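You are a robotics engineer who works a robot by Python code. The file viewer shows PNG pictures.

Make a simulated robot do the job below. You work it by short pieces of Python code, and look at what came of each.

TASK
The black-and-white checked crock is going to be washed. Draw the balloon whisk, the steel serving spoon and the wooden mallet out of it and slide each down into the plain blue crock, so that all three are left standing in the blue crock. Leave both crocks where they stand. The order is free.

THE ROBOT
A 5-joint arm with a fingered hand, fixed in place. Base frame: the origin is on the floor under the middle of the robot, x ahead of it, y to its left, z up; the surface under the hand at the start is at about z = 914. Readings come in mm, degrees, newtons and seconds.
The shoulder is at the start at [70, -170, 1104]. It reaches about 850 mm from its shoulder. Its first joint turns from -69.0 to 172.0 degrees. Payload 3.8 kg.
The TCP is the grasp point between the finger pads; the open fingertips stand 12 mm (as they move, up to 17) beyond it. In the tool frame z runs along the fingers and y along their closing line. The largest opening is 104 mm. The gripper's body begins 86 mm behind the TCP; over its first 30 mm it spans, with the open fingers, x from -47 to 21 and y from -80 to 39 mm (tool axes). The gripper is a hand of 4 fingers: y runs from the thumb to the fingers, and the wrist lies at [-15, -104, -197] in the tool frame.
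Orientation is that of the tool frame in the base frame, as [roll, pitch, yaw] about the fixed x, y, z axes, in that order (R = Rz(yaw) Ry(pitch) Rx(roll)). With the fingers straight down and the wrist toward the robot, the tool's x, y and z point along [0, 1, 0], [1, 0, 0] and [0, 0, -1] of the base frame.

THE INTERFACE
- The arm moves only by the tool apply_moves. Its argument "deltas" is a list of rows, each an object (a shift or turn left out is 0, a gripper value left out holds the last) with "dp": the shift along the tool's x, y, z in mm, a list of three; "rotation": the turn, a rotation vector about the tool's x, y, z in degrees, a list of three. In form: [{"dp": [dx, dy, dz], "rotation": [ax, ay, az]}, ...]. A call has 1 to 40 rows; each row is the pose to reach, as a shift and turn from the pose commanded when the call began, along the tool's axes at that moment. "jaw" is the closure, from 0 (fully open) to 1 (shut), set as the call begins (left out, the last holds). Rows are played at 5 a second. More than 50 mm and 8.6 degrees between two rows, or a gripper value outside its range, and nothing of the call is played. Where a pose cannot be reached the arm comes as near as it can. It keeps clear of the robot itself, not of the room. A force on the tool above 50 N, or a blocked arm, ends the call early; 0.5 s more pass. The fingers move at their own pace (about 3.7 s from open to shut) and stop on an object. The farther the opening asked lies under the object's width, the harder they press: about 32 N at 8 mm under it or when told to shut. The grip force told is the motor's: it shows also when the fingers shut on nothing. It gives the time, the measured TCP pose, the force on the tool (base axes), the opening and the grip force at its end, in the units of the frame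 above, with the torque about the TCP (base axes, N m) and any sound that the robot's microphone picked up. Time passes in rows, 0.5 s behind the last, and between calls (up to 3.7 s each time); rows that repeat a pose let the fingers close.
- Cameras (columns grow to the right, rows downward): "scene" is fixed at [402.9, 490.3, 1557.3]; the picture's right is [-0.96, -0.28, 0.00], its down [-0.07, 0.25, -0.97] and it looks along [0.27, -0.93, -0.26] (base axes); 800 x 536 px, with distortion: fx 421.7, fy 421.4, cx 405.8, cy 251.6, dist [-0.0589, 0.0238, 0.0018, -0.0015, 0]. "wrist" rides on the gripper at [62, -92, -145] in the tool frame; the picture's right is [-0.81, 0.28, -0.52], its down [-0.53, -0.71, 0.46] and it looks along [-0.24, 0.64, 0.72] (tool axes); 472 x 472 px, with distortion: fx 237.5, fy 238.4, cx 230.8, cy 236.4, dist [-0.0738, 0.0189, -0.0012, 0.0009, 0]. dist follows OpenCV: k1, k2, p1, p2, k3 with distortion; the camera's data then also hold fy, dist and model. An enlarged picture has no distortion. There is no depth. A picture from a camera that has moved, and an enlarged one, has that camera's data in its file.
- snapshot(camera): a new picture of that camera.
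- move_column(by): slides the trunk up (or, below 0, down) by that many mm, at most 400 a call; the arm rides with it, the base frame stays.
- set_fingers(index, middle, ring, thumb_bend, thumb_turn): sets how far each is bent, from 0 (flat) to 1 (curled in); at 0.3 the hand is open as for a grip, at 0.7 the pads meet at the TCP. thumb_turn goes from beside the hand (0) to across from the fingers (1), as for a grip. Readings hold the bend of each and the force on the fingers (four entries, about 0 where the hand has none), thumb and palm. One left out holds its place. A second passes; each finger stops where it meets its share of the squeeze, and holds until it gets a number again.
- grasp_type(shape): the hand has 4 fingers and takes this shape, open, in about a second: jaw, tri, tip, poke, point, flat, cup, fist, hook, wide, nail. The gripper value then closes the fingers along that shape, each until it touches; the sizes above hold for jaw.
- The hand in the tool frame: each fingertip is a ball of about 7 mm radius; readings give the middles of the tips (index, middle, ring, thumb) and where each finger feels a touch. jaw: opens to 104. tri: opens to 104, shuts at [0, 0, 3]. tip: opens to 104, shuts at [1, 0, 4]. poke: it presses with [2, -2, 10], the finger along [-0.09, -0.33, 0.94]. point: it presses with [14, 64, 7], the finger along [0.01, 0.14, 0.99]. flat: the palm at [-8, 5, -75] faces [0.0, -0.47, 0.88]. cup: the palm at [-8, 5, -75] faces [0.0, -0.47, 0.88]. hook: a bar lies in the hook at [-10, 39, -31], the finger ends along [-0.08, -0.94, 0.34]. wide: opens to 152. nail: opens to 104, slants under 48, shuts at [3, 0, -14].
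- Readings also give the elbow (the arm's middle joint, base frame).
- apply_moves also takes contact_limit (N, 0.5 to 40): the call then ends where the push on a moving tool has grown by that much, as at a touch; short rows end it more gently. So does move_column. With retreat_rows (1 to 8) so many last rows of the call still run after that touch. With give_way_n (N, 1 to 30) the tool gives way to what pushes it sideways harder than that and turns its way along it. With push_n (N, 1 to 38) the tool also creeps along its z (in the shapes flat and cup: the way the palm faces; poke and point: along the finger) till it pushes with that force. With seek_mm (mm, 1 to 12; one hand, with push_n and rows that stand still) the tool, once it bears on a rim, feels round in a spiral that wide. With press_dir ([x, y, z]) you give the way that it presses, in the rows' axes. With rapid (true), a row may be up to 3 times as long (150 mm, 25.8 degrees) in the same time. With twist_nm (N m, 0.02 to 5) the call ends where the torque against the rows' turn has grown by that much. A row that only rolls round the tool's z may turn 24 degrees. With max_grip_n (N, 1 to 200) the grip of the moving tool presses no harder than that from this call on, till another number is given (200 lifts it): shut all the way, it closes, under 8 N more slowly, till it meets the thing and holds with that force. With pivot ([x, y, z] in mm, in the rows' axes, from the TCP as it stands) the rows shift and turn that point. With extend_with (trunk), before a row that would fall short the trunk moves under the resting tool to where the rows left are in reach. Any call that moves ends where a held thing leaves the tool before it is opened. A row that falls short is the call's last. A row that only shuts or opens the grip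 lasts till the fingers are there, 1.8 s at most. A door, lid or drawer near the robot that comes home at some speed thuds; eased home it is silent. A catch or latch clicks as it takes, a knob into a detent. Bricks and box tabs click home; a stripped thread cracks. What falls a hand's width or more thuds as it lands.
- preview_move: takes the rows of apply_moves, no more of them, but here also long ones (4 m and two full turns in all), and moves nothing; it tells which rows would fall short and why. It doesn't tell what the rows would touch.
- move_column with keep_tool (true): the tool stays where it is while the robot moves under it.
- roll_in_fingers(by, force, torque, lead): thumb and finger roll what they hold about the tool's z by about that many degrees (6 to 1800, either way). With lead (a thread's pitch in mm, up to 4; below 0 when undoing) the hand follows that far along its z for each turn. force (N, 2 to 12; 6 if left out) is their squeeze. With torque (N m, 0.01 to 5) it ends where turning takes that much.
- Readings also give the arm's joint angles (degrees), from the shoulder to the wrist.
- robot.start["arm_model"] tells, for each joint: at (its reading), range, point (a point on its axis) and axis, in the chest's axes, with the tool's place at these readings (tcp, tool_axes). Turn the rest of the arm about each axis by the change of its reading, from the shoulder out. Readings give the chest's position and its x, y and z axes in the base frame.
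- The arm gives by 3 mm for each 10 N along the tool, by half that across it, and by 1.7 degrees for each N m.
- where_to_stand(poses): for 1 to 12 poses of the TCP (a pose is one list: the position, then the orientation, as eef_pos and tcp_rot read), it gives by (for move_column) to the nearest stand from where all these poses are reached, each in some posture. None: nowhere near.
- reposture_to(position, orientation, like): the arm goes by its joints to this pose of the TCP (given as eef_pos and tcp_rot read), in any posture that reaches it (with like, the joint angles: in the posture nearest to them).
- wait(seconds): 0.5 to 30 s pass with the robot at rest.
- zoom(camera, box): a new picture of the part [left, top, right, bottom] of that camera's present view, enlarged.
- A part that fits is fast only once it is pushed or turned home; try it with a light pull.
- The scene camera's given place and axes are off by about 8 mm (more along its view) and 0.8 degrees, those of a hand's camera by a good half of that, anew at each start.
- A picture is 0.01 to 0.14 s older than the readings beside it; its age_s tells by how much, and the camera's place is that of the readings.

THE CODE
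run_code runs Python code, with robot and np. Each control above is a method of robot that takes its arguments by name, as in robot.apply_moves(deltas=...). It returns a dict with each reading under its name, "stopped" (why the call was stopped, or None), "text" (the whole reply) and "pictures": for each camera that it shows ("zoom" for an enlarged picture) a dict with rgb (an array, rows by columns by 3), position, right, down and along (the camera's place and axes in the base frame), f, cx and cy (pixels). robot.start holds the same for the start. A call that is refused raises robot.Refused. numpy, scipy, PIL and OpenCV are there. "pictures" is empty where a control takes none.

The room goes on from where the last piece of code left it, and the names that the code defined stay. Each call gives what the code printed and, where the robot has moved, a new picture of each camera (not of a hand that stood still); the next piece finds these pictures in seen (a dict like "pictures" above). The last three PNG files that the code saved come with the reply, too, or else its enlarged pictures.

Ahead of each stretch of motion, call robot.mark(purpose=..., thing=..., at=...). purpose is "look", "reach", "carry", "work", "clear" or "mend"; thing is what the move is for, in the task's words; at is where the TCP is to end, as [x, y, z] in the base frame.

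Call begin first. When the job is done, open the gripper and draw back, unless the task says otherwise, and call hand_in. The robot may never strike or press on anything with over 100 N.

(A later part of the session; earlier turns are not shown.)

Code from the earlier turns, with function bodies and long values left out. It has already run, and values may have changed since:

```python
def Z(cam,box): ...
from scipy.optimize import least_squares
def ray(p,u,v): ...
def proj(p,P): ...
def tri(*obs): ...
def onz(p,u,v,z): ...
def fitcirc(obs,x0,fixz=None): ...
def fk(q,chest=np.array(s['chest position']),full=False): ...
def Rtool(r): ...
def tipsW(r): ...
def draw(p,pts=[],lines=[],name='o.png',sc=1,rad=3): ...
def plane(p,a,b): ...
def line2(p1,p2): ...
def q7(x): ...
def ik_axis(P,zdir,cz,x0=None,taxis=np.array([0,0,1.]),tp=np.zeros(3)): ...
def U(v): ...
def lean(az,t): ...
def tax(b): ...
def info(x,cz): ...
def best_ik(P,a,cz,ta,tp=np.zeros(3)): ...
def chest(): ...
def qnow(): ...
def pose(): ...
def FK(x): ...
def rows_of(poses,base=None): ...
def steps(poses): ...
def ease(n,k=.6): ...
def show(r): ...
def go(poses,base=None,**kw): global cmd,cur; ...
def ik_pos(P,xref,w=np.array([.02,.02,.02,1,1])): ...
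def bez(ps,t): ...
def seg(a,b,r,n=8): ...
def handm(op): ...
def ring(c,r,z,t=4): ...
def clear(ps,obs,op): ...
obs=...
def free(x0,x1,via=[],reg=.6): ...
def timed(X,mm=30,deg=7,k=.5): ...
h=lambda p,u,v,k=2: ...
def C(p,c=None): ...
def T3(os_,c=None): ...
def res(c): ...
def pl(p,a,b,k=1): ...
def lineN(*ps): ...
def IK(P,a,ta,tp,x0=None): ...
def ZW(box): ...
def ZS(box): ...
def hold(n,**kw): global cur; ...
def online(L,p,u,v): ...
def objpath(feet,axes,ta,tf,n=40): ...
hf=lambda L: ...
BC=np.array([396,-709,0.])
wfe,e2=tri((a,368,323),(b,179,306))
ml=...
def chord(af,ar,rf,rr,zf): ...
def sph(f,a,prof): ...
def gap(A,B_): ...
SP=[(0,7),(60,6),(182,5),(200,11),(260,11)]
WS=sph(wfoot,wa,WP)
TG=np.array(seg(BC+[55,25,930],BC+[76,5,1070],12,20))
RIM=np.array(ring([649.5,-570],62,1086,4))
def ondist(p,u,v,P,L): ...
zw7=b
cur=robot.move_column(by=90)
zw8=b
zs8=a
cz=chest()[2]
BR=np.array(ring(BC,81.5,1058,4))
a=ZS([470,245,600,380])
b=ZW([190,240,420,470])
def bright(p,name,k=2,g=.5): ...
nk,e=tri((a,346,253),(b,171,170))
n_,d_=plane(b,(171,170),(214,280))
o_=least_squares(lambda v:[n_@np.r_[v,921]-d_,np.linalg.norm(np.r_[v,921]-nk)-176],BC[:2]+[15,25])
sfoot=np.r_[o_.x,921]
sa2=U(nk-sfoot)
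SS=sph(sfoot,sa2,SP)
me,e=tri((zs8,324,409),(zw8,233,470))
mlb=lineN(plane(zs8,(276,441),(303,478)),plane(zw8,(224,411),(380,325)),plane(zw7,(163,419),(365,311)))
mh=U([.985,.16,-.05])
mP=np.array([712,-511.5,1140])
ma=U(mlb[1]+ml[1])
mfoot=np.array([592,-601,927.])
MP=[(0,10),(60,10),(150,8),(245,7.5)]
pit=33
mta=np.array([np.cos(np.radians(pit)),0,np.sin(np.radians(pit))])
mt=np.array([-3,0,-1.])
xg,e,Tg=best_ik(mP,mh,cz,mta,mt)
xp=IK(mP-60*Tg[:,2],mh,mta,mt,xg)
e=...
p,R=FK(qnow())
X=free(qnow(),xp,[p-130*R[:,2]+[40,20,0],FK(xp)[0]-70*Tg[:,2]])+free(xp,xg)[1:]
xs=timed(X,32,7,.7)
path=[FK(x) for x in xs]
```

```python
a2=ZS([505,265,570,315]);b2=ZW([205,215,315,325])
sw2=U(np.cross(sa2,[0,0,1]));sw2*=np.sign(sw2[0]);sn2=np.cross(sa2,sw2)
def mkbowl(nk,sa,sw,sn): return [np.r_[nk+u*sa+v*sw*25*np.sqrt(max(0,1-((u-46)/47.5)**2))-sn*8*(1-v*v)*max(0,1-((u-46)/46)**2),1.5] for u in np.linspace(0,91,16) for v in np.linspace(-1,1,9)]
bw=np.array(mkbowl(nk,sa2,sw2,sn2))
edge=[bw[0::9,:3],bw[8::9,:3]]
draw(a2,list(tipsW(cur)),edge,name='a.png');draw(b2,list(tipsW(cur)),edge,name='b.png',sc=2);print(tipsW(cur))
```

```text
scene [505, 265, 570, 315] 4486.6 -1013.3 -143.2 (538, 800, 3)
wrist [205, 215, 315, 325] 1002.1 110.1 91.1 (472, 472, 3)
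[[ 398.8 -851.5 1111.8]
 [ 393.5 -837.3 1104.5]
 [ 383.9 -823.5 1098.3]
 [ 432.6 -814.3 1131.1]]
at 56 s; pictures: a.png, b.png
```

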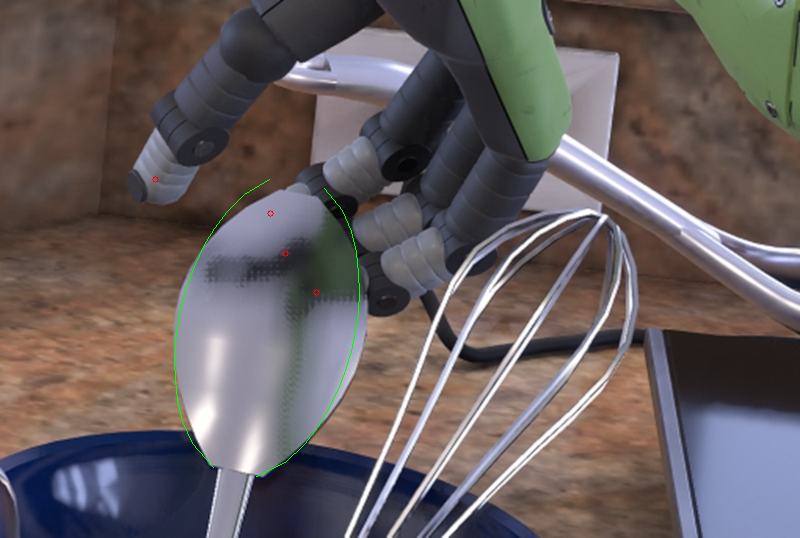

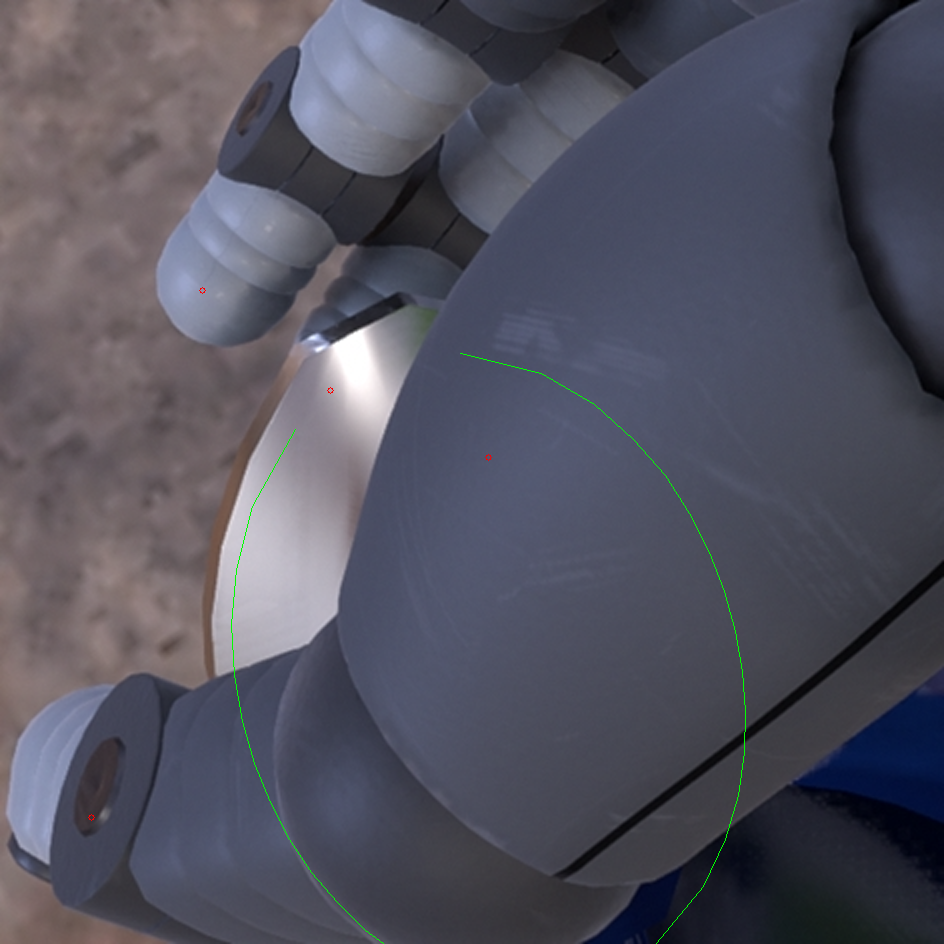

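```python
tp_,e=tri((a2,300,190),(b2,178,162));print(tp_,e,np.linalg.norm(tp_-nk));sa3=U(tp_-nk);print(np.degrees(np.arccos(sa3[2])))
sw3=U(np.cross(sa3,[0,0,1]));sw3*=np.sign(sw3[0]);bw=np.array(mkbowl(tp_-91*sa3,sa3,sw3,np.cross(sa3,sw3)))
def handm(op):
    h=op/2+7.5;S=[]
    for x,z in((6,4),(-11,4),(-28,0.5)): S+=seg([x,h,z],[x,24+h*.5,z-25],7.5,6)+seg([x,24+h*.5,z-25],[x,30,-78],10,6)
    S+=seg([0,-h,3],[0,-20-h*.5,-45],9,6)+seg([0,-20-h*.5,-50],[0,-35,-90],17,4)
    S+=seg([-11,10,-105],[-15,-50,-130],33,4)+seg([-15,-60,-140],[-15,-104,-197],42,4)+[np.array([62,-92,-155,28])]
    return np.array(S)
obs['spoon']=bw;O2={k:obs[k] for k in('whisk','spoon')}
print('now',clear([pose()],O2,37))
p,R=FK(qnow());off=pose()[0]-p
for d in ([-10,-10,50],[-20,-10,50],[-15,0,50],[0,-12,50]):
    x1=ik_pos(p+np.array(d),qnow(),np.array([.3,.3,.3,.3,.3]))
    X=[qnow()+(x1-qnow())*t for t in ease(7,.3)]
    print(d,x1.round(),[tuple(v[0] for v in clear([(FK(x)[0]+off,FK(x)[1])],O2,min(75,37+6*(i+1))).values()) for i,x in enumerate(X)])
```

```text
[ 390.4 -837.  1124.8] [0.6, 0.6] 92.4935817304823
43.878344597413346
now {'whisk': (9, 0), 'spoon': (-5, 0)}
[-10, -10, 50] [ 83.  66.  21. -77.  95.] [(12, -4), (15, -3), (19, -2), (23, -1), (27, 6), (31, 11), (34, 16)]
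[-20, -10, 50] [ 84.  66.  21. -79.  95.] [(12, -4), (14, -2), (18, -1), (21, 4), (24, 11), (27, 18), (30, 23)]
[-15, 0, 50] [ 85.  66.  21. -81.  94.] [(11, -5), (13, -5), (16, -6), (18, -1), (20, 5), (22, 12), (24, 17)]
[0, -12, 50] [ 83.  65.  21. -75.  95.] [(12, -4), (17, -4), (22, -4), (27, -2), (32, 1), (36, 6), (40, 11)]
at 56 s; pictures: none, as the robot has not moved
```

```python
x1=ik_pos(p+np.array([-25,-14,45]),qnow(),np.array([.3]*5));p1=FK(x1)[0]
XA=[qnow()+(x1-qnow())*t for t in (np.arange(1,8)/7)**2]
XB=timed(free(x1,xp,[p1+[-10,0,90],FK(xp)[0]-70*Tg[:,2]])+free(xp,xg)[1:],30,7,.55)
path=[FK(x) for x in XA+XB]
print(len(path),steps(path),clear(path[6:],obs,75),[clear([q_],O2,min(75,37+6*(i+1)))['spoon'][0] for i,q_ in enumerate(path[:10])])
c_=clear(path[6:],obs,75)
if min(v[0] for v in c_.values())>8:
    robot.mark(purpose='reach',thing='wooden mallet',at=path[-1][0].tolist())
    go(path,jaw=0.28)
    a=ZS([360,250,580,390]);b=ZW([130,170,370,410])
```

```text
31 (np.float64(29.05538119900204), np.float64(4.43220041040552)) {'whisk': (29, 0), 'mallet': (13, 24), 'spoon': (28, 0), 'chk': (22, 24), 'blue': (88, 0), 'tongs': (108, 11), 'mill': (56, 24)} [-2, 1, 3, 6, 10, 18, 28, 34, 40, 43]
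stopped None
time 60.3
eef_pos [568.0, -640.6, 1236.5]
tcp_rot [-159.6, -25.0, -24.5]
wrist_force [0.2, -1.0, 0.4]
ft_torque [0.01, 0.02, 0.01]
opening 74.7
grip_force 0.0
finger forces [0.0, 0.0, 0.0, 0.0, 0.0, 0.1]
fingertips [[6.3, 43.7, 4.2], [-10.7, 44.0, 3.7], [-27.7, 45.4, -0.3], [-0.7, -44.8, 3.0]]
joint angles [79.4, 46.5, 0.0, 48.1, 0.0, -101.9, 74.1]
chest position [-0.2, -0.8, 1282.5]
out of reach, approached as far as the arm can row 21 (row 21: the arm can't take that pose from this posture; short by 29.0 mm and 4.0 degrees)
joints allow a turn about the tool's z of [0.0, 0.0]
err [-147.1 -129.5   95.3] [  9.7   3.  -23.4]
scene [360, 250, 580, 390] 1513.4 164.7 20.1 (538, 800, 3)
wrist [130, 170, 370, 410] 442.7 197.7 128.3 (472, 472, 3)
at 60 s; pictures: scene, wrist, 095_zoom.png, 096_zoom.png
```

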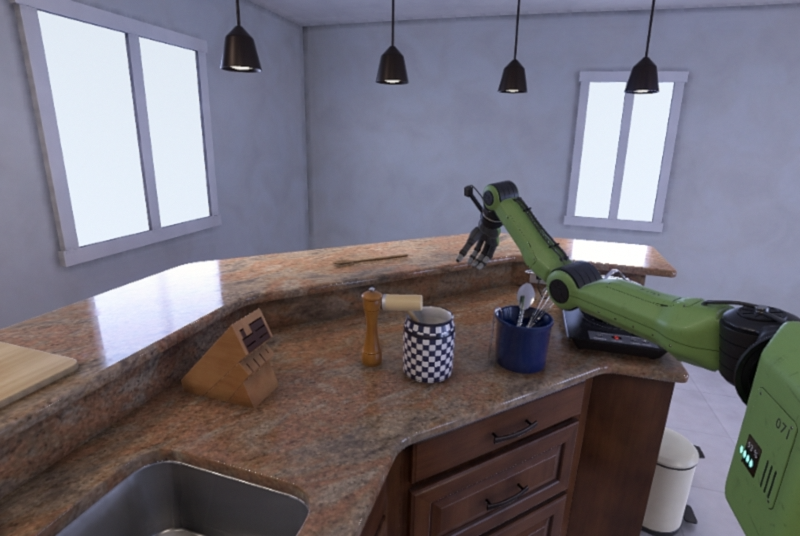

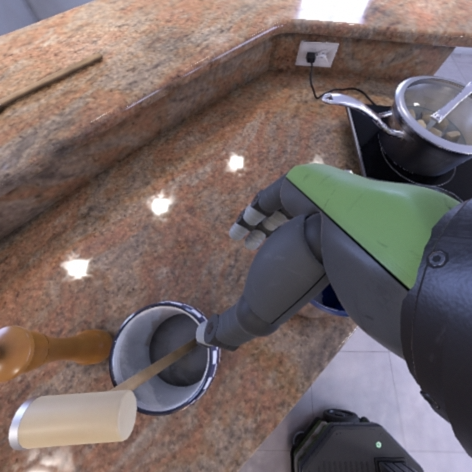

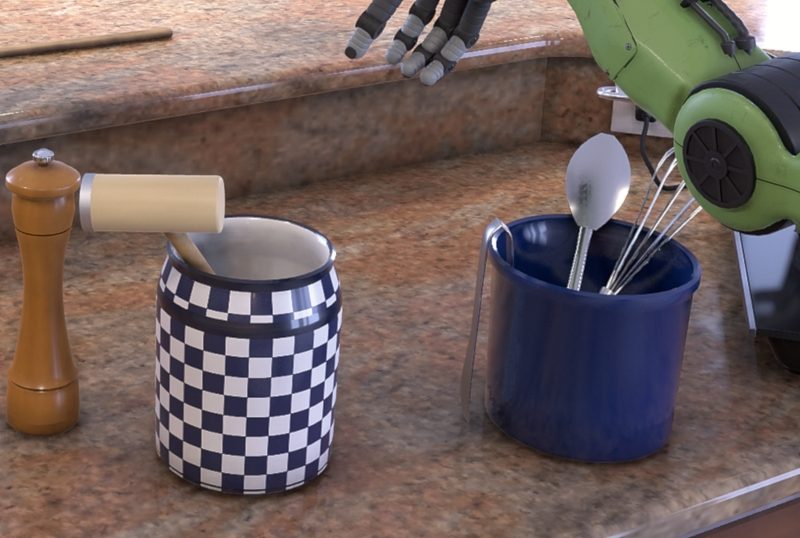

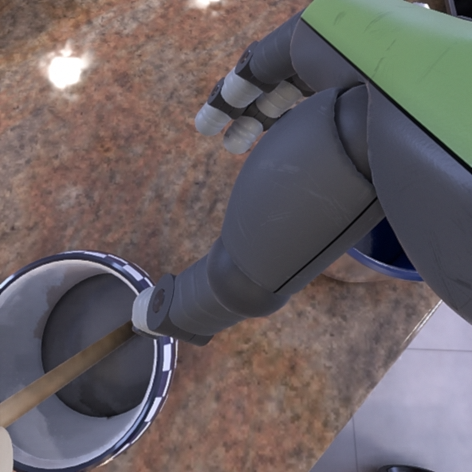

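```python
print(cur['text'][:200]);print([np.round(q_[0]) for q_ in path[18:22]],np.array((XA+XB)[18:22]))
zm=ZW([2,300,222,470])
cyl=lambda:[[mP+k*mh+20.5*(np.cos(t)*U(np.cross(mh,[0,0,1]))+np.sin(t)*np.array([0,0,1])) for t in np.linspace(0,6.3,30)] for k in(-50,50)]
draw(zm,[mP],[[mfoot,mP]]+cyl(),name='b.png',sc=2)
XB=timed(free(qnow(),xp,[FK(xp)[0]-50*Tg[:,2]])+free(xp,xg)[1:],27,7,.6);path=[FK(x) for x in XB]
print(len(path),steps(path),clear(path,obs,75))
def prev(path):
    t=robot.preview_move(deltas=rows_of(path))['text'];print(t);return t.startswith('every row is in reach')
prev(path);print(path[-1][0]+np.array(cur['fingertips'])@path[-1][1].T)
```

```text
time: 60.3
eef_pos: [568.0, -640.6, 1236.5]
tcp_rot: [-159.6, -25.0, -24.5]
wrist_force: [0.2, -1.0, 0.4]
ft_torque: [0.01, 0.02, 0.01]
opening: 74.7
grip_force: 0.0
shape: jaw
bend: [0.42, 0.42, 0.41
[array([ 550., -664., 1236.]), array([ 570., -642., 1235.]), array([ 588., -621., 1233.]), array([ 607., -599., 1230.])] [[  80.8   48.9   45.2 -100.6   75.5]
 [  80.1   46.5   46.7 -101.    74.1]
 [  79.3   44.2   48.2 -101.    72.8]
 [  78.3   41.9   49.7 -100.6   71.6]]
wrist [2, 300, 222, 470] 469.0 489.5 -43.9 (472, 472, 3)
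12 (np.float64(25.512974884344757), np.float64(4.63789257789935)) {'whisk': (226, 0), 'mallet': (13, 11), 'spoon': (214, 0), 'chk': (22, 11), 'blue': (156, 0), 'tongs': (124, 0), 'mill': (56, 11)}
every row is in reach
fingertips at the last pose, as now bent (base frame): [[731.0, -554.0, 1134.0], [716.0, -555.0, 1125.0], [699.0, -557.0, 1120.0], [711.0, -467.0, 1146.0]]
[[ 729.1 -552.6 1133.9]
 [ 714.2 -553.9 1125.9]
 [ 697.8 -557.  1120.7]
 [ 709.1 -466.8 1145.3]]
at 60 s; pictures: scene, wrist, b.png
```

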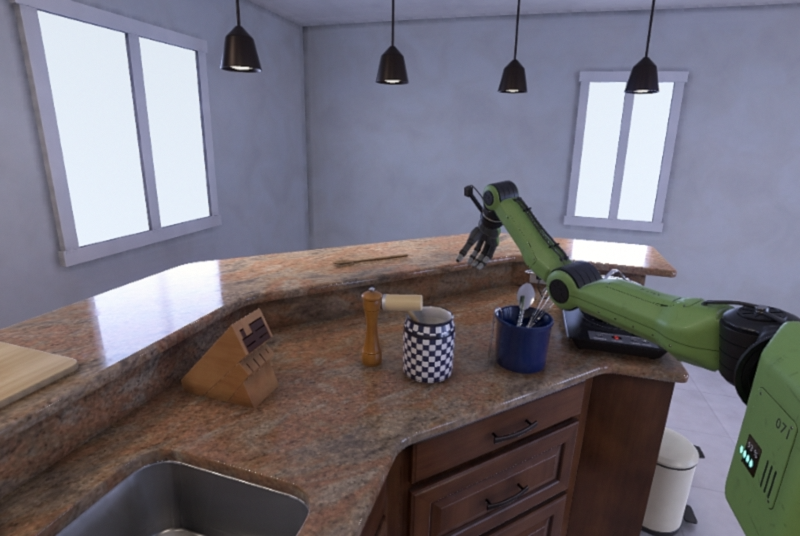

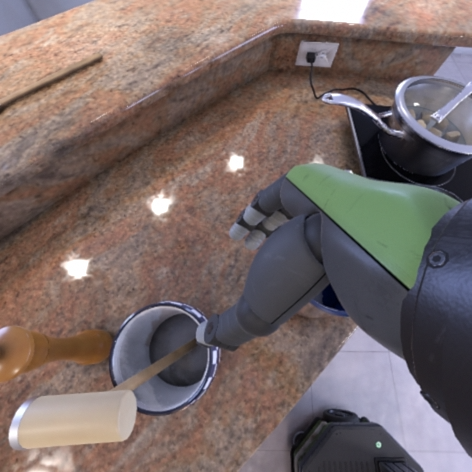

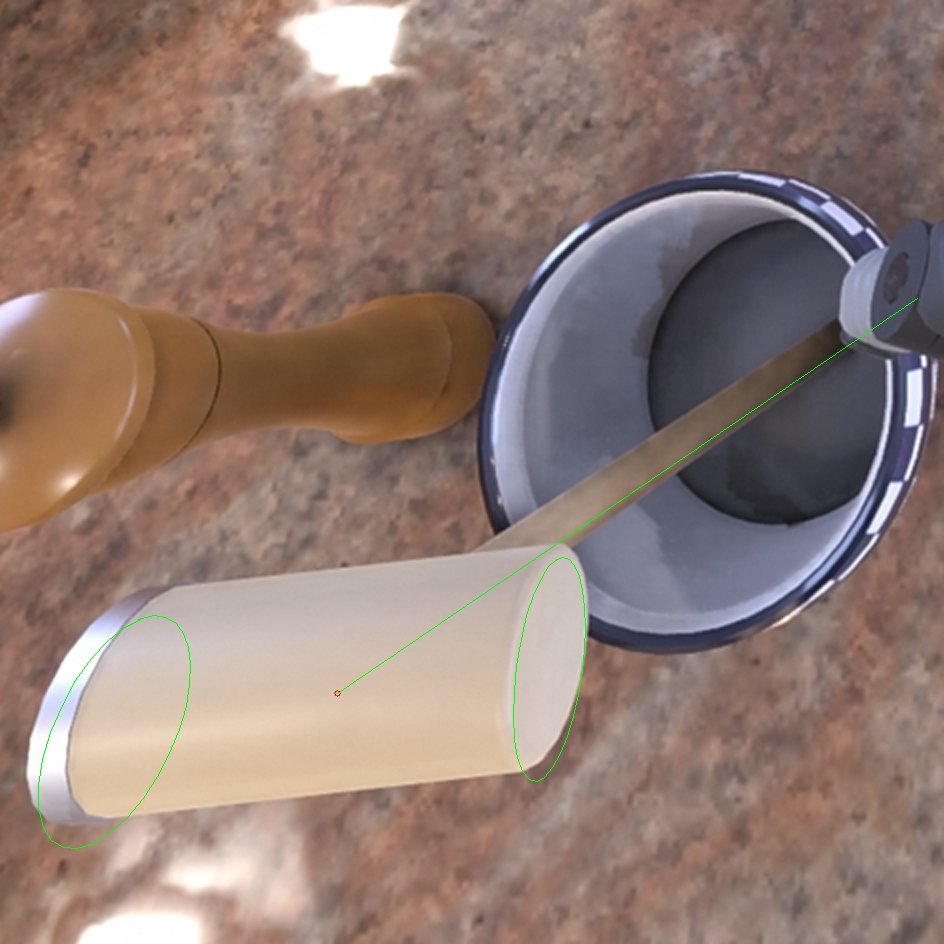

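```python
mP=np.array([713,-514,1140.]);mh=U([.99,.125,-.05])
xg=IK(mP+[-2,1,0],mh,mta,mt,xg);Tg=FK(xg)[1];xp=IK(mP-60*Tg[:,2],mh,mta,mt,xg);print(info(xg,cz))
XB=timed(free(qnow(),xp,[FK(xp)[0]-50*Tg[:,2]])+free(xp,xg)[1:],24,7,.7);path=[FK(x) for x in XB]
print(len(path),steps(path),clear(path,obs,75))
if prev(path):
    robot.mark(purpose='reach',thing='wooden mallet',at=path[-1][0].tolist())
    go(path)
    a=ZS([355,255,475,335]);b=ZW([130,170,400,440])
    p,R=pose();print(R.T@(mP-p),R.T@mh*100)
```

```text
q[ 71.  31.  44. -82.  70.] elbow[ 356. -342. 1217.] wrist[ 595. -456. 1321.] y[ 11. -97. -20.] z[ 48.  23. -85.]
14 (np.float64(22.488967795135046), np.float64(3.4860125768350434)) {'whisk': (223, 0), 'mallet': (12, 13), 'spoon': (211, 0), 'chk': (21, 13), 'blue': (155, 0), 'tongs': (123, 0), 'mill': (58, 13)}
every row is in reach
fingertips at the last pose, as now bent (base frame): [[728.0, -556.0, 1131.0], [713.0, -556.0, 1123.0], [696.0, -557.0, 1118.0], [712.0, -468.0, 1147.0]]
stopped None
time 63.5
eef_pos [715.7, -513.3, 1140.8]
tcp_rot [-166.7, -29.5, 0.1]
wrist_force [0.4, 0.8, -0.9]
ft_torque [-0.02, -0.02, 0.02]
opening 74.7
grip_force 0.0
finger forces [0.0, 0.0, 0.0, 0.0, 0.0, 0.0]
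fingertips [[6.3, 43.7, 4.2], [-10.7, 44.0, 3.7], [-27.7, 45.4, -0.3], [-0.7, -44.8, 3.0]]
joint angles [71.5, 30.5, 0.0, 43.4, 0.0, -81.3, 70.0]
chest position [0.2, -0.5, 1282.5]
joints allow a turn about the tool's z of [0.0, 0.0]
err [ 1.6 -0.5  0.2] [ 0.  -0.1  0.1]
scene [355, 255, 475, 335] 2803.1 338.1 -20.7 (538, 800, 3)
wrist [130, 170, 400, 440] 388.6 175.5 113.6 (472, 472, 3)
[-2.7  0.5 -0.8] [83.8  0.2 54.6]
at 63 s; pictures: scene, wrist, 103_zoom.png, 104_zoom.png
```

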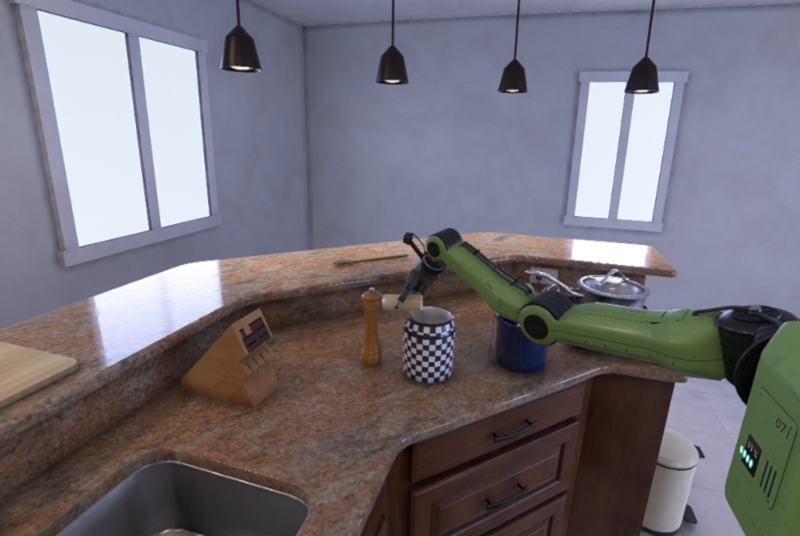

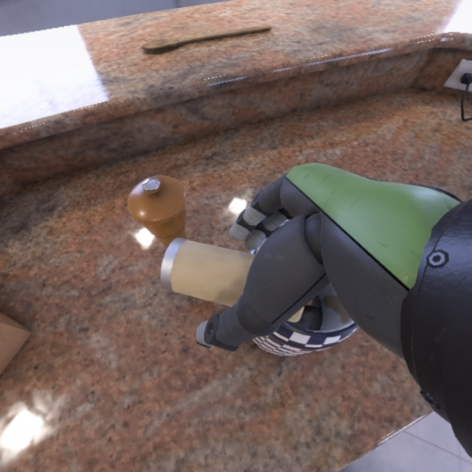

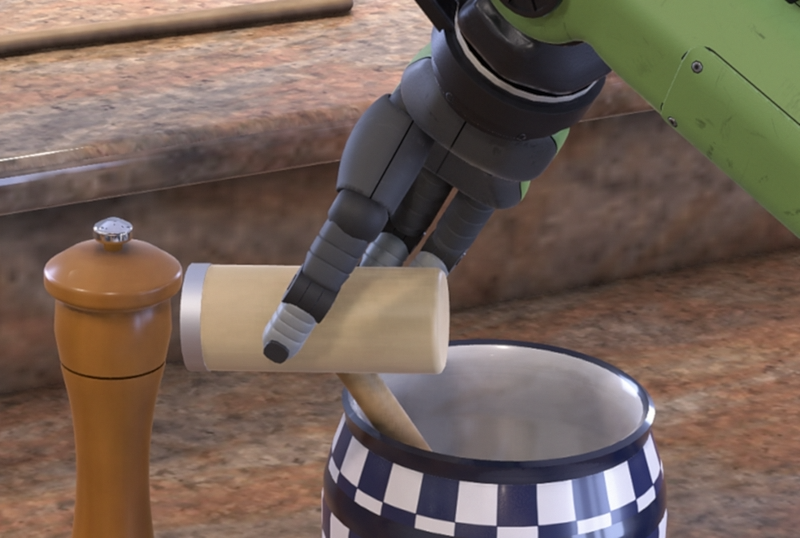

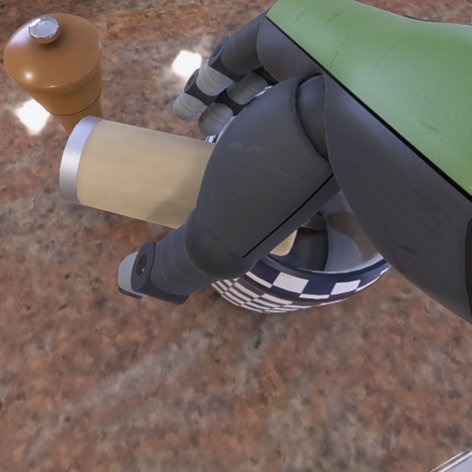

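```python
hold(1,jaw=1.0,max_grip_n=22)
a=ZS([355,255,475,335]);b=ZW([130,170,400,440])
```

```text
stopped None
time 65.7
eef_pos [715.6, -513.7, 1140.8]
tcp_rot [-166.8, -29.5, 0.2]
wrist_force [-0.3, -0.9, 0.8]
ft_torque [0.0, 0.0, 0.0]
opening 32.5
grip_force 21.9
finger forces [12.4, 6.2, 2.7, 0.0, 20.8, 0.0]
fingertips [[6.5, 24.0, 3.8], [-10.8, 24.4, 3.4], [-27.4, 21.0, 0.6], [-0.7, -25.4, 2.8]]
joint angles [71.5, 30.6, 0.0, 43.6, 0.0, -81.3, 70.0]
chest position [0.0, -0.8, 1282.5]
mean force [0.04, -0.48, -0.26]
touch [[6.9, 19.9, 2.9], [-11.0, 18.4, 3.1], [-25.8, 17.7, -2.5], [-0.1, -22.3, 3.2]]
joints allow a turn about the tool's z of [0.0, 0.0]
scene [355, 255, 475, 335] 2803.1 338.1 -20.7 (538, 800, 3)
wrist [130, 170, 400, 440] 388.6 175.5 113.6 (472, 472, 3)
at 66 s; pictures: scene, wrist, 107_zoom.png, 108_zoom.png
```

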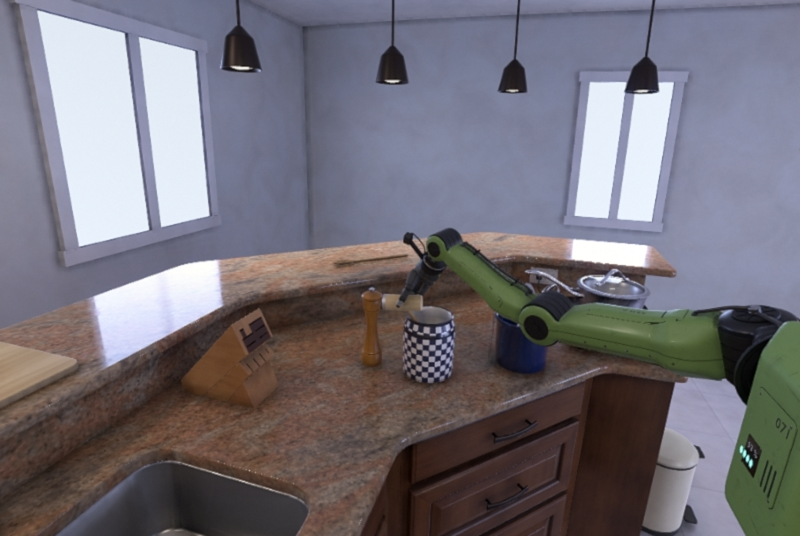

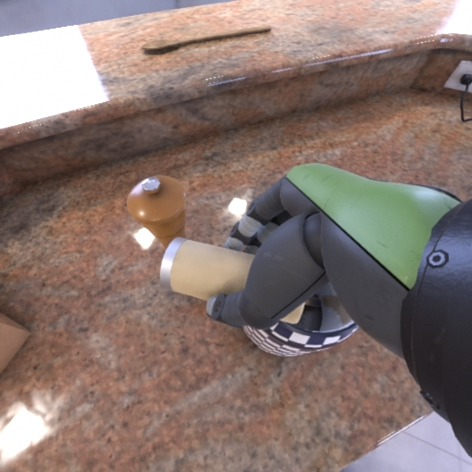

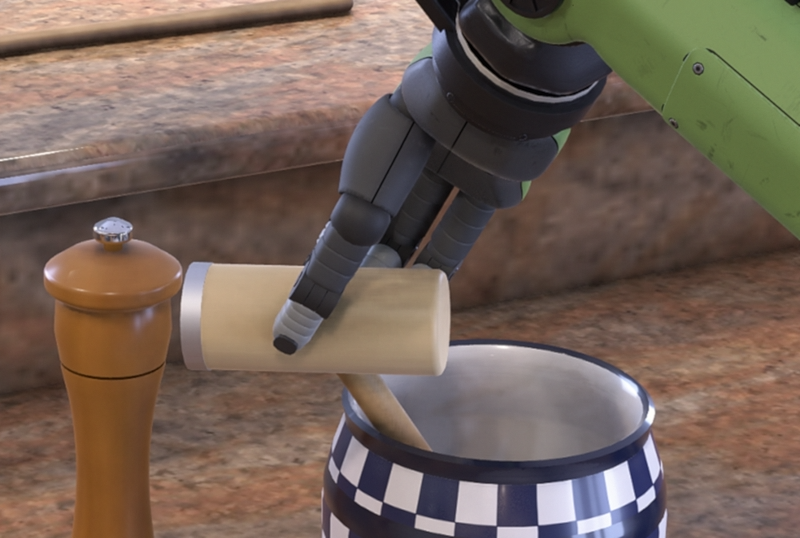

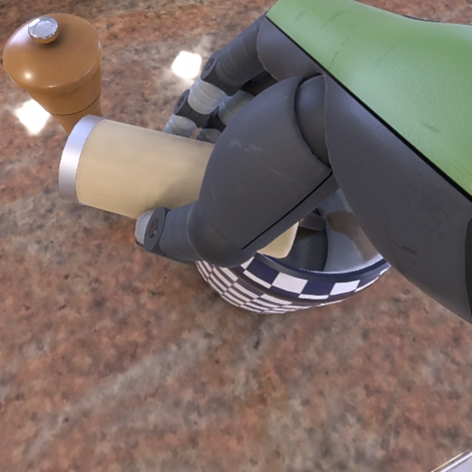

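```python
p,R=pose();mfoot=np.array([592,-602,927.]);ma=U(mP-mfoot);max_=R.T@ma;mf=R.T@(mfoot-p);mht=R.T@mh;mct=R.T@(mP-p)
def mal(p,R): return np.r_[sph(p+R@mf,R@max_,MP),np.array(seg(p+R@(mct-38*mht),p+R@(mct+38*mht),24))]
p,R=FK(qnow());f0=p+R@mf
xs=timed(objpath([f0,[622,-583,975],[630,-578,1050],[625,-578,1130]],[R@max_,lean(42,18),lean(55,10)],max_,mf),18,5);path=[FK(x) for x in xs]
print(len(xs),steps(path));G_=[]
for x,(p,R) in zip(xs,path):
    S=mal(p,R);G_.append([gap(S,RIM),gap(S,np.array(obs['mill']))]);print(p+R@mf,np.round(G_[-1]),x.round())
G_=np.array(G_)
if prev(path) and G_[2:,0].min()>2 and G_[:,1].min()>20 and min(x[2] for x in xs)>20:
    robot.mark(purpose='carry',thing='wooden mallet',at=path[-1][0].tolist())
    go(path)
    a=ZS([365,195,495,340]);b=ZW([150,190,430,470])
    p,R=pose();print(proj(a,p+R@mf),proj(b,p+R@mf))
```

```text
19 (np.float64(17.21902311083205), np.float64(2.666658090591931))
[ 593.7 -600.2  931.2] [ 4. 41.] [ 71.  31.  46. -82.  72.]
[ 596.8 -598.3  936.8] [ 8. 44.] [ 70.  31.  49. -83.  74.]
[ 600.4 -596.1  943.7] [13. 48.] [ 69.  31.  52. -84.  76.]
[ 604.2 -593.8  952.1] [18. 54.] [ 68.  32.  55. -85.  78.]
[ 608.  -591.4  961.7] [24. 63.] [ 68.  32.  58. -86.  80.]
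[ 611.6 -589.2  972.4] [29. 74.] [ 68.  32.  60. -87.  82.]
[ 615.  -587.1  984.2] [34. 87.] [ 68.  33.  62. -88.  84.]
[ 618.  -585.2  996.9] [ 39. 102.] [ 68.  33.  64. -89.  86.]
[ 620.5 -583.5 1010.2] [ 39. 117.] [ 69.  34.  66. -90.  88.]
[ 622.6 -582.1 1024.1] [ 36. 130.] [ 70.  34.  67. -91.  89.]
[ 624.2 -580.9 1038.1] [ 32. 134.] [ 71.  35.  68. -92.  90.]
[ 625.3 -580.  1052.2] [ 29. 138.] [ 72.  35.  69. -93.  91.]
[ 626.  -579.3 1066. ] [ 26. 142.] [ 73.  35.  69. -94.  92.]
[ 626.3 -578.8 1079.4] [ 24. 145.] [ 75.  36.  70. -94.  92.]
[ 626.4 -578.4 1092. ] [ 24. 148.] [ 76.  36.  70. -95.  92.]
[ 626.2 -578.2 1103.6] [ 27. 150.] [ 78.  36.  69. -96.  92.]
[ 625.8 -578.1 1113.9] [ 32. 153.] [ 79.  36.  69. -96.  92.]
[ 625.4 -578.  1122.8] [ 38. 154.] [ 80.  36.  69. -97.  92.]
[ 625. -578. 1130.] [ 43. 156.] [ 81.  37.  69. -97.  92.]
every row is in reach
fingertips at the last pose, as now bent (base frame): [[657.0, -567.0, 1384.0], [649.0, -562.0, 1370.0], [637.0, -554.0, 1359.0], [659.0, -518.0, 1394.0]]
stopped None
time 69.9
eef_pos [653.5, -542.4, 1388.4]
tcp_rot [-148.7, -54.4, -32.9]
wrist_force [0.0, 0.1, -1.2]
ft_torque [0.01, 0.0, 0.02]
opening 32.3
grip_force 22.5
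finger forces [11.8, 6.0, 4.4, 0.0, 21.9, 0.1]
fingertips [[6.5, 24.0, 3.8], [-11.2, 23.2, 4.0], [-26.8, 20.5, 0.3], [-0.2, -26.6, 3.3]]
joint angles [81.4, 36.6, 0.0, 68.7, 0.0, -97.3, 92.2]
chest position [0.0, -0.5, 1282.5]
touch [[6.1, 20.3, 4.1], [-11.0, 19.4, 3.1], [-26.6, 17.6, -1.8], [0.6, -22.1, 2.5]]
joints allow a turn about the tool's z of [0.0, 0.0]
err [ 0.7 -0.8  0.2] [ 0.4  0.2 -0.1]
scene [365, 195, 495, 340] 1554.6 309.9 210.0 (538, 800, 3)
wrist [150, 190, 430, 470] 372.2 135.8 76.5 (472, 472, 3)
[[435.2 393.6]] [[282.  184.1]]
at 70 s; pictures: scene, wrist, 112_zoom.png, 113_zoom.png
```

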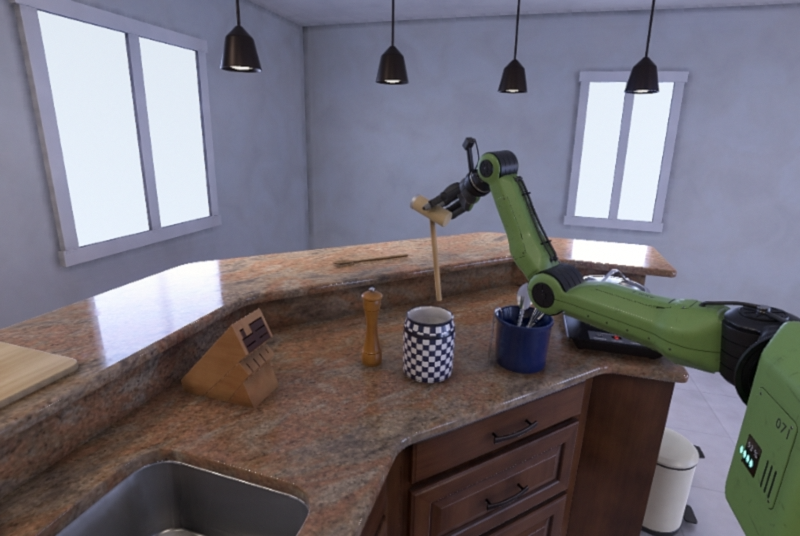

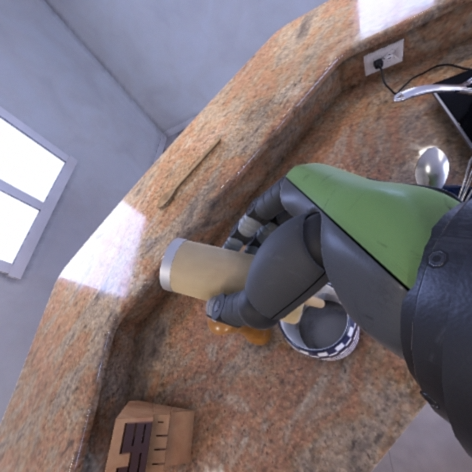

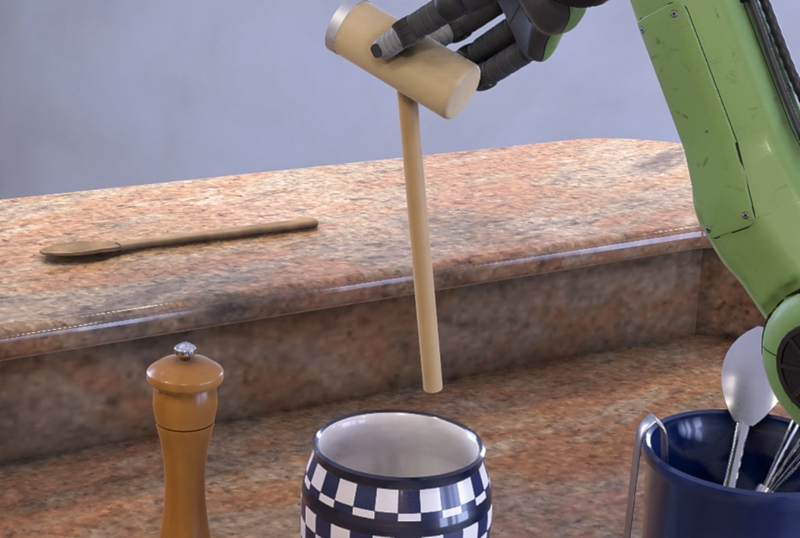

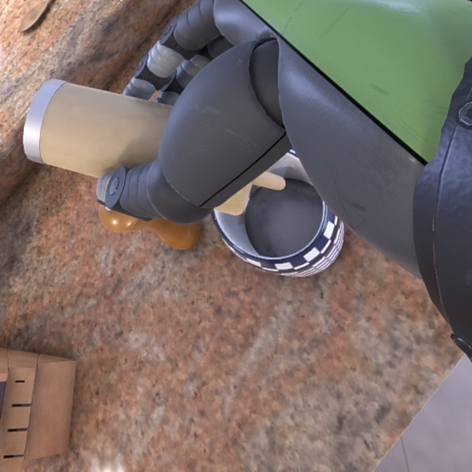

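```python
ft,e=tri((a,433,390),(b,280,184));p,R=pose();print(ft,e,p+R@mf);mf=R.T@ft-R.T@p;max_=U(mct-mf);MP=[(0,7.5),(245,7.5)]
fE,aE=chord(-141,70,62,68,926);print(fE-BC,aE*100,np.degrees(np.arccos(aE[2])))
fM=BC+[-8,34,1035];aM=lean(55,26)
p,R=FK(qnow());f0=p+R@mf
xs=timed(objpath([f0,[520,-615,1140],BC+[15,55,1140],BC+[5,48,1090],fM],[R@max_,lean(55,14),aM],max_,mf),28,6);path=[FK(x) for x in xs]
X2=[xs[-1]]
for t in np.linspace(0,1,9)[1:]: X2.append(IK(bez([fM,fE],t),U(bez([aM,aE],t)),max_,mf,X2[-1]))
TG=np.array(obs['tongs']);G_=[]
for x in xs[5:]+X2:
    p,R=FK(x);S=mal(p,R);G_.append([gap(S,O) for O in(WS,SS,TG,BR)]);print(p+R@mf-BC,np.round(G_[-1]),x.round())
print(info(X2[-1],cz),clear([FK(x) for x in X2],{k:obs[k] for k in('whisk','spoon','blue','tongs','chk')},70),steps(path))
if prev(path) and np.min(G_[:len(xs)-5])>12:
    robot.mark(purpose='carry',thing='wooden mallet',at=FK(X2[-1])[0].tolist())
    go(path)
    a=ZS([460,220,590,380]);b=ZW([190,180,420,410])
    p,R=pose();print(proj(a,p+R@mf),proj(b,p+R@mf),proj(a,wfe),proj(b,wfe))
```

```text
[ 626.5 -576.6 1132.7] [0.1, 0.1] [ 624.9 -577.1 1130. ]
[-48.2 -39.  926. ] [38.8 55.9 73.3] 42.861823682171114
IK miss 1.2 [ 464.  -636.  1126.1]
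IK miss 3.5 [ 457.2 -638.7 1124. ]
IK miss 5.6 [ 450.7 -641.2 1121.7]
IK miss 7.5 [ 444.7 -643.7 1119.2]
IK miss 9.1 [ 438.9 -646.  1116.4]
IK miss 10.5 [ 433.6 -648.2 1113.5]
IK miss 11.7 [ 428.7 -650.3 1110.3]
IK miss 12.7 [ 424.1 -652.4 1106.9]
IK miss 13.5 [ 419.8 -654.3 1103.2]
IK miss 14.1 [ 415.9 -656.1 1099.4]
IK miss 14.4 [ 412.3 -657.8 1095.4]
IK miss 14.6 [ 409.1 -659.5 1091.2]
IK miss 14.5 [ 406.1 -661.1 1086.8]
IK miss 14.2 [ 403.5 -662.6 1082.2]
IK miss 13.8 [ 401.1 -664.1 1077.5]
IK miss 13.1 [ 398.9 -665.5 1072.6]
IK miss 12.3 [ 396.9 -666.9 1067.5]
IK miss 11.3 [ 395.2 -668.2 1062.4]
IK miss 10.1 [ 393.6 -669.5 1057.1]
IK miss 8.7 [ 392.1 -670.9 1051.7]
IK miss 7.3 [ 390.7 -672.2 1046.2]
IK miss 5.6 [ 389.3 -673.6 1040.6]
IK miss 3.9 [ 388. -675. 1035.]
[ 106.    87.5 1133.2] [177. 178.  65.  82.] [  69.   49.   93. -112.  101.]
[  79.7   77.5 1129. ] [155. 157.  49.  65.] [  65.   52.   98. -114.  104.]
[  54.2   61.  1119.1] [126. 131.  35.  50.] [  61.   55.  101. -115.  107.]
[  34.1   47.2 1104. ] [ 99. 106.  32.  40.] [  55.   58.  104. -115.  111.]
[  20.4   39.6 1087.2] [77. 88. 39. 36.] [  48.   60.  107. -115.  116.]
[  11.1   35.9 1071. ] [61. 74. 44. 34.] [  42.   62.  110. -115.  121.]
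[   4.2   34.1 1056.3] [48. 64. 47. 32.] [  36.   64.  113. -115.  125.]
[  -1.3   33.  1043.9] [38. 57. 50. 28.] [  32.   65.  115. -115.  129.]
[  -5.5   32.1 1034.4] [32. 52. 53. 25.] [  28.   67.  116. -115.  133.]
[  -5.5   32.1 1034.4] [32. 52. 53. 25.] [  28.   67.  116. -115.  133.]
[ -13.    24.9 1021.4] [20. 43. 56. 26.] [  22.   69.  118. -114.  138.]
[ -18.    15.7 1007.8] [10. 34. 54. 26.] [  17.   70.  118. -112.  141.]
[-23.1   6.6 994.1] [ 7. 30. 53. 25.] [  12.   72.  118. -110.  144.]
[-28.1  -2.5 980.5] [ 6. 29. 51. 23.] [   7.   74.  118. -108.  147.]
[-33.1 -11.6 966.9] [ 5. 28. 49. 20.] [   2.   75.  117. -105.  150.]
[-38.1 -20.8 953.2] [ 4. 26. 47. 15.] [  -3.   77.  117. -102.  152.]
[-43.2 -29.9 939.6] [ 3. 25. 45.  9.] [ -8.  78. 116. -99. 154.]
[-48.2 -39.  926. ] [ 3. 23. 43.  1.] [-13.  80. 115. -96. 156.]
q[-13.  80. 115. -96. 156.] elbow[  85. -504. 1217.] wrist[ 351. -412. 1174.] y[-44. -85.  29.] z[ 69. -52. -51.] {'whisk': (108, 8), 'spoon': (134, 8), 'blue': (37, 8), 'tongs': (50, 8), 'chk': (105, 8)} (np.float64(24.823013664187222), np.float64(4.188153442036597))
every row is in reach
fingertips at the last pose, as now bent (base frame): [[450.0, -608.0, 1270.0], [444.0, -603.0, 1255.0], [438.0, -594.0, 1242.0], [478.0, -565.0, 1265.0]]
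stopped None
time 73.1
eef_pos [459.1, -585.1, 1266.8]
tcp_rot [178.2, -64.7, -35.4]
wrist_force [0.3, -1.0, -0.8]
ft_torque [-0.01, 0.01, 0.02]
opening 31.9
grip_force 21.5
finger forces [11.8, 5.9, 4.1, 0.0, 22.0, 0.0]
fingertips [[6.5, 24.0, 3.8], [-11.2, 23.2, 4.0], [-26.8, 20.5, 0.3], [-0.2, -26.6, 3.3]]
joint angles [27.4, 66.9, 0.0, 116.8, 0.0, -114.9, 133.4]
chest position [-0.1, -0.8, 1282.5]
touch [[5.9, 19.5, 4.7], [-10.6, 19.1, 2.9], [-25.8, 16.2, -2.0], [0.3, -21.3, 3.4]]
joints allow a turn about the tool's z of [0.0, -10.0]
err [-0.3 -0.5  0. ] [-0.4 -0.2  0.1]
scene [460, 220, 590, 380] 1395.4 0.2 106.5 (538, 800, 3)
wrist [190, 180, 420, 410] 458.0 82.1 113.6 (472, 472, 3)
[[396.1 364.9]] [[259.5 246.6]] [[407.8 357. ]] [[242.  211.4]]
at 73 s; pictures: scene, wrist, 117_zoom.png, 118_zoom.png
```

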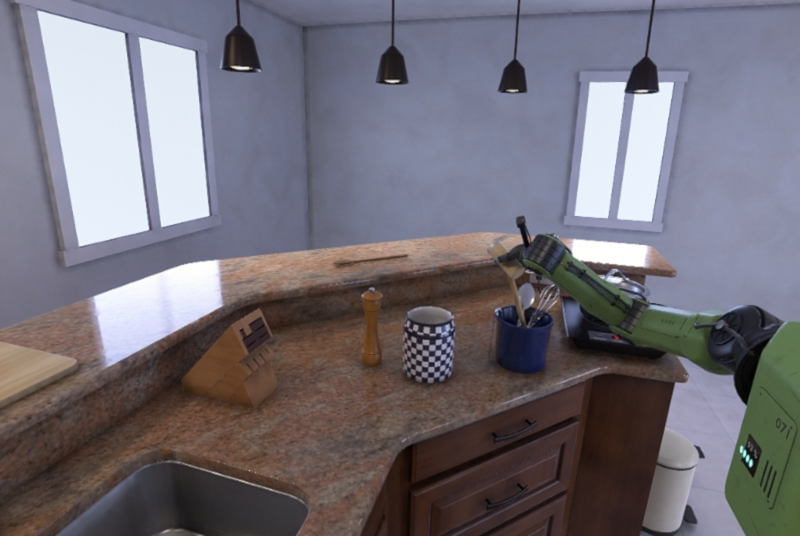

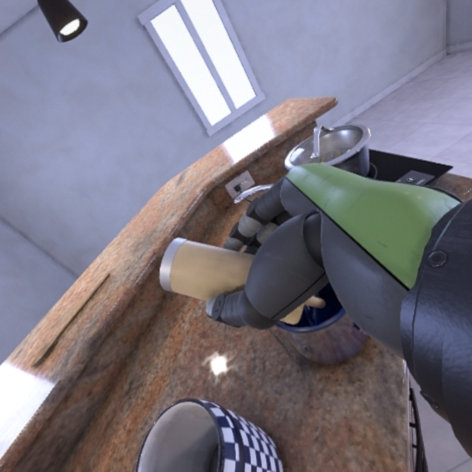

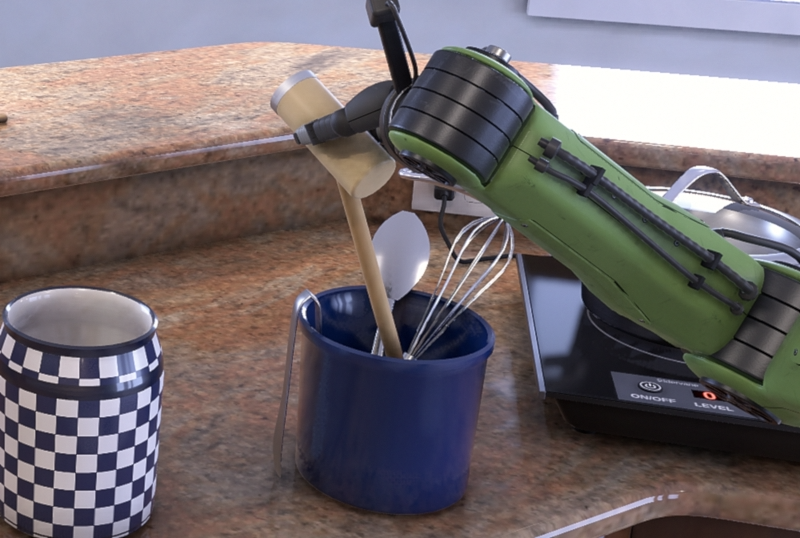

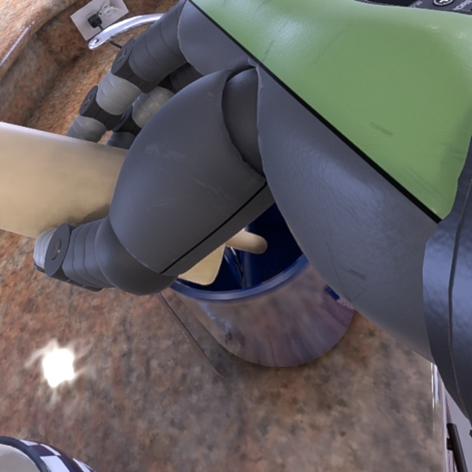

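```python
p,R=FK(qnow());f0=p+R@mf
fE,aE=chord(-143,70,61,67.5,926)
xs=timed(objpath([f0,(f0+fE)/2+[-6,6,6],fE+14*aE+[0,0,4]],[R@max_,aE],max_,mf,20),20,6);path=[FK(x) for x in xs]
xs2=[xs[-1]]
for d,dz in ((11,3),(8,2),(5,1),(2,0),(0,-1.5),(0,-4)): xs2.append(IK(fE+d*aE+[0,0,dz],aE,max_,mf,xs2[-1]))
print([[round(gap(mal(*FK(x)),O)) for O in (WS,BR)] for x in xs+xs2])
if prev(path+[FK(x) for x in xs2[1:]]):
    go(path)
    if not cur['stopped'] and np.linalg.norm(pose()[0]-path[-1][0])<5: go([FK(x) for x in xs2[1:]],contact_limit=1.5)
p,R=pose();print('foot',p+R@mf-BC,[round(gap(mal(p,R),O),1) for O in (WS,BR)])
a=ZS([460,240,590,380]);b=ZW([190,180,420,410])
```

```text
[[24, 26], [15, 26], [10, 26], [9, 24], [9, 21], [7, 17], [6, 12], [4, 8], [3, 4], [3, 4], [3, 3], [3, 3], [4, 2], [4, 1], [4, 0], [4, -1]]
every row is in reach
fingertips at the last pose, as now bent (base frame): [[446.0, -627.0, 1123.0], [436.0, -625.0, 1109.0], [426.0, -620.0, 1097.0], [464.0, -582.0, 1105.0]]
stopped None
time 75.4
eef_pos [456.1, -596.7, 1132.6]
tcp_rot [152.6, -53.9, -4.5]
wrist_force [-0.5, -0.9, -0.8]
ft_torque [-0.05, -0.04, -0.03]
opening 31.7
grip_force 22.4
finger forces [11.7, 6.1, 4.4, 0.0, 22.2, 0.0]
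fingertips [[6.5, 24.0, 3.8], [-11.2, 23.2, 4.0], [-26.8, 20.5, 0.3], [-0.2, -26.6, 3.3]]
joint angles [-6.5, 76.7, 0.0, 116.1, 0.0, -98.5, 148.9]
chest position [1.6, -0.6, 1283.1]
touch [[6.1, 19.0, 3.9], [-11.0, 19.6, 3.0], [-26.6, 16.5, -1.7], [0.2, -22.0, 2.8]]
joints allow a turn about the tool's z of [0.0, -10.0]
err [0.1 0.6 0.4] [ 0.3  0.1 -0.2]
stopped stopped in row 5: the force on the tool changed by as much as was asked; the commanded pose now lies on the row's line, as far along as the tool got
time 76.8
eef_pos [451.8, -602.7, 1122.0]
tcp_rot [151.3, -54.0, -3.5]
wrist_force [0.1, -0.2, -0.9]
ft_torque [-0.07, -0.02, 0.05]
opening 31.4
grip_force 21.5
finger forces [11.6, 6.2, 4.0, 0.1, 21.5, 0.0]
fingertips [[6.5, 24.0, 3.8], [-11.1, 24.0, 3.9], [-28.4, 20.9, -0.2], [-0.5, -26.7, 2.0]]
joint angles [-10.2, 78.5, 0.0, 115.4, 0.0, -96.9, 152.8]
chest position [1.4, -0.3, 1283.2]
touch [[4.5, 19.3, 4.6], [-10.2, 19.8, 2.7], [-26.7, 17.2, -2.1], [0.0, -21.8, 2.2]]
joints allow a turn about the tool's z of [0.0, -10.0]
stopped in row 5 the force on the tool changed by as much as was asked; the commanded pose now lies on the row's line, as far along as the tool got
err [1.3 2.3 7.5] [-0.4  0.1 -0.2]
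foot [-48.2 -35.4 931.2] [np.float64(3.7), np.float64(2.5)]
scene [460, 240, 590, 380] 1595.2 -56.8 44.8 (538, 800, 3)
wrist [190, 180, 420, 410] 458.0 82.1 113.6 (472, 472, 3)
at 77 s; pictures: scene, wrist, 123_zoom.png, 124_zoom.png
```

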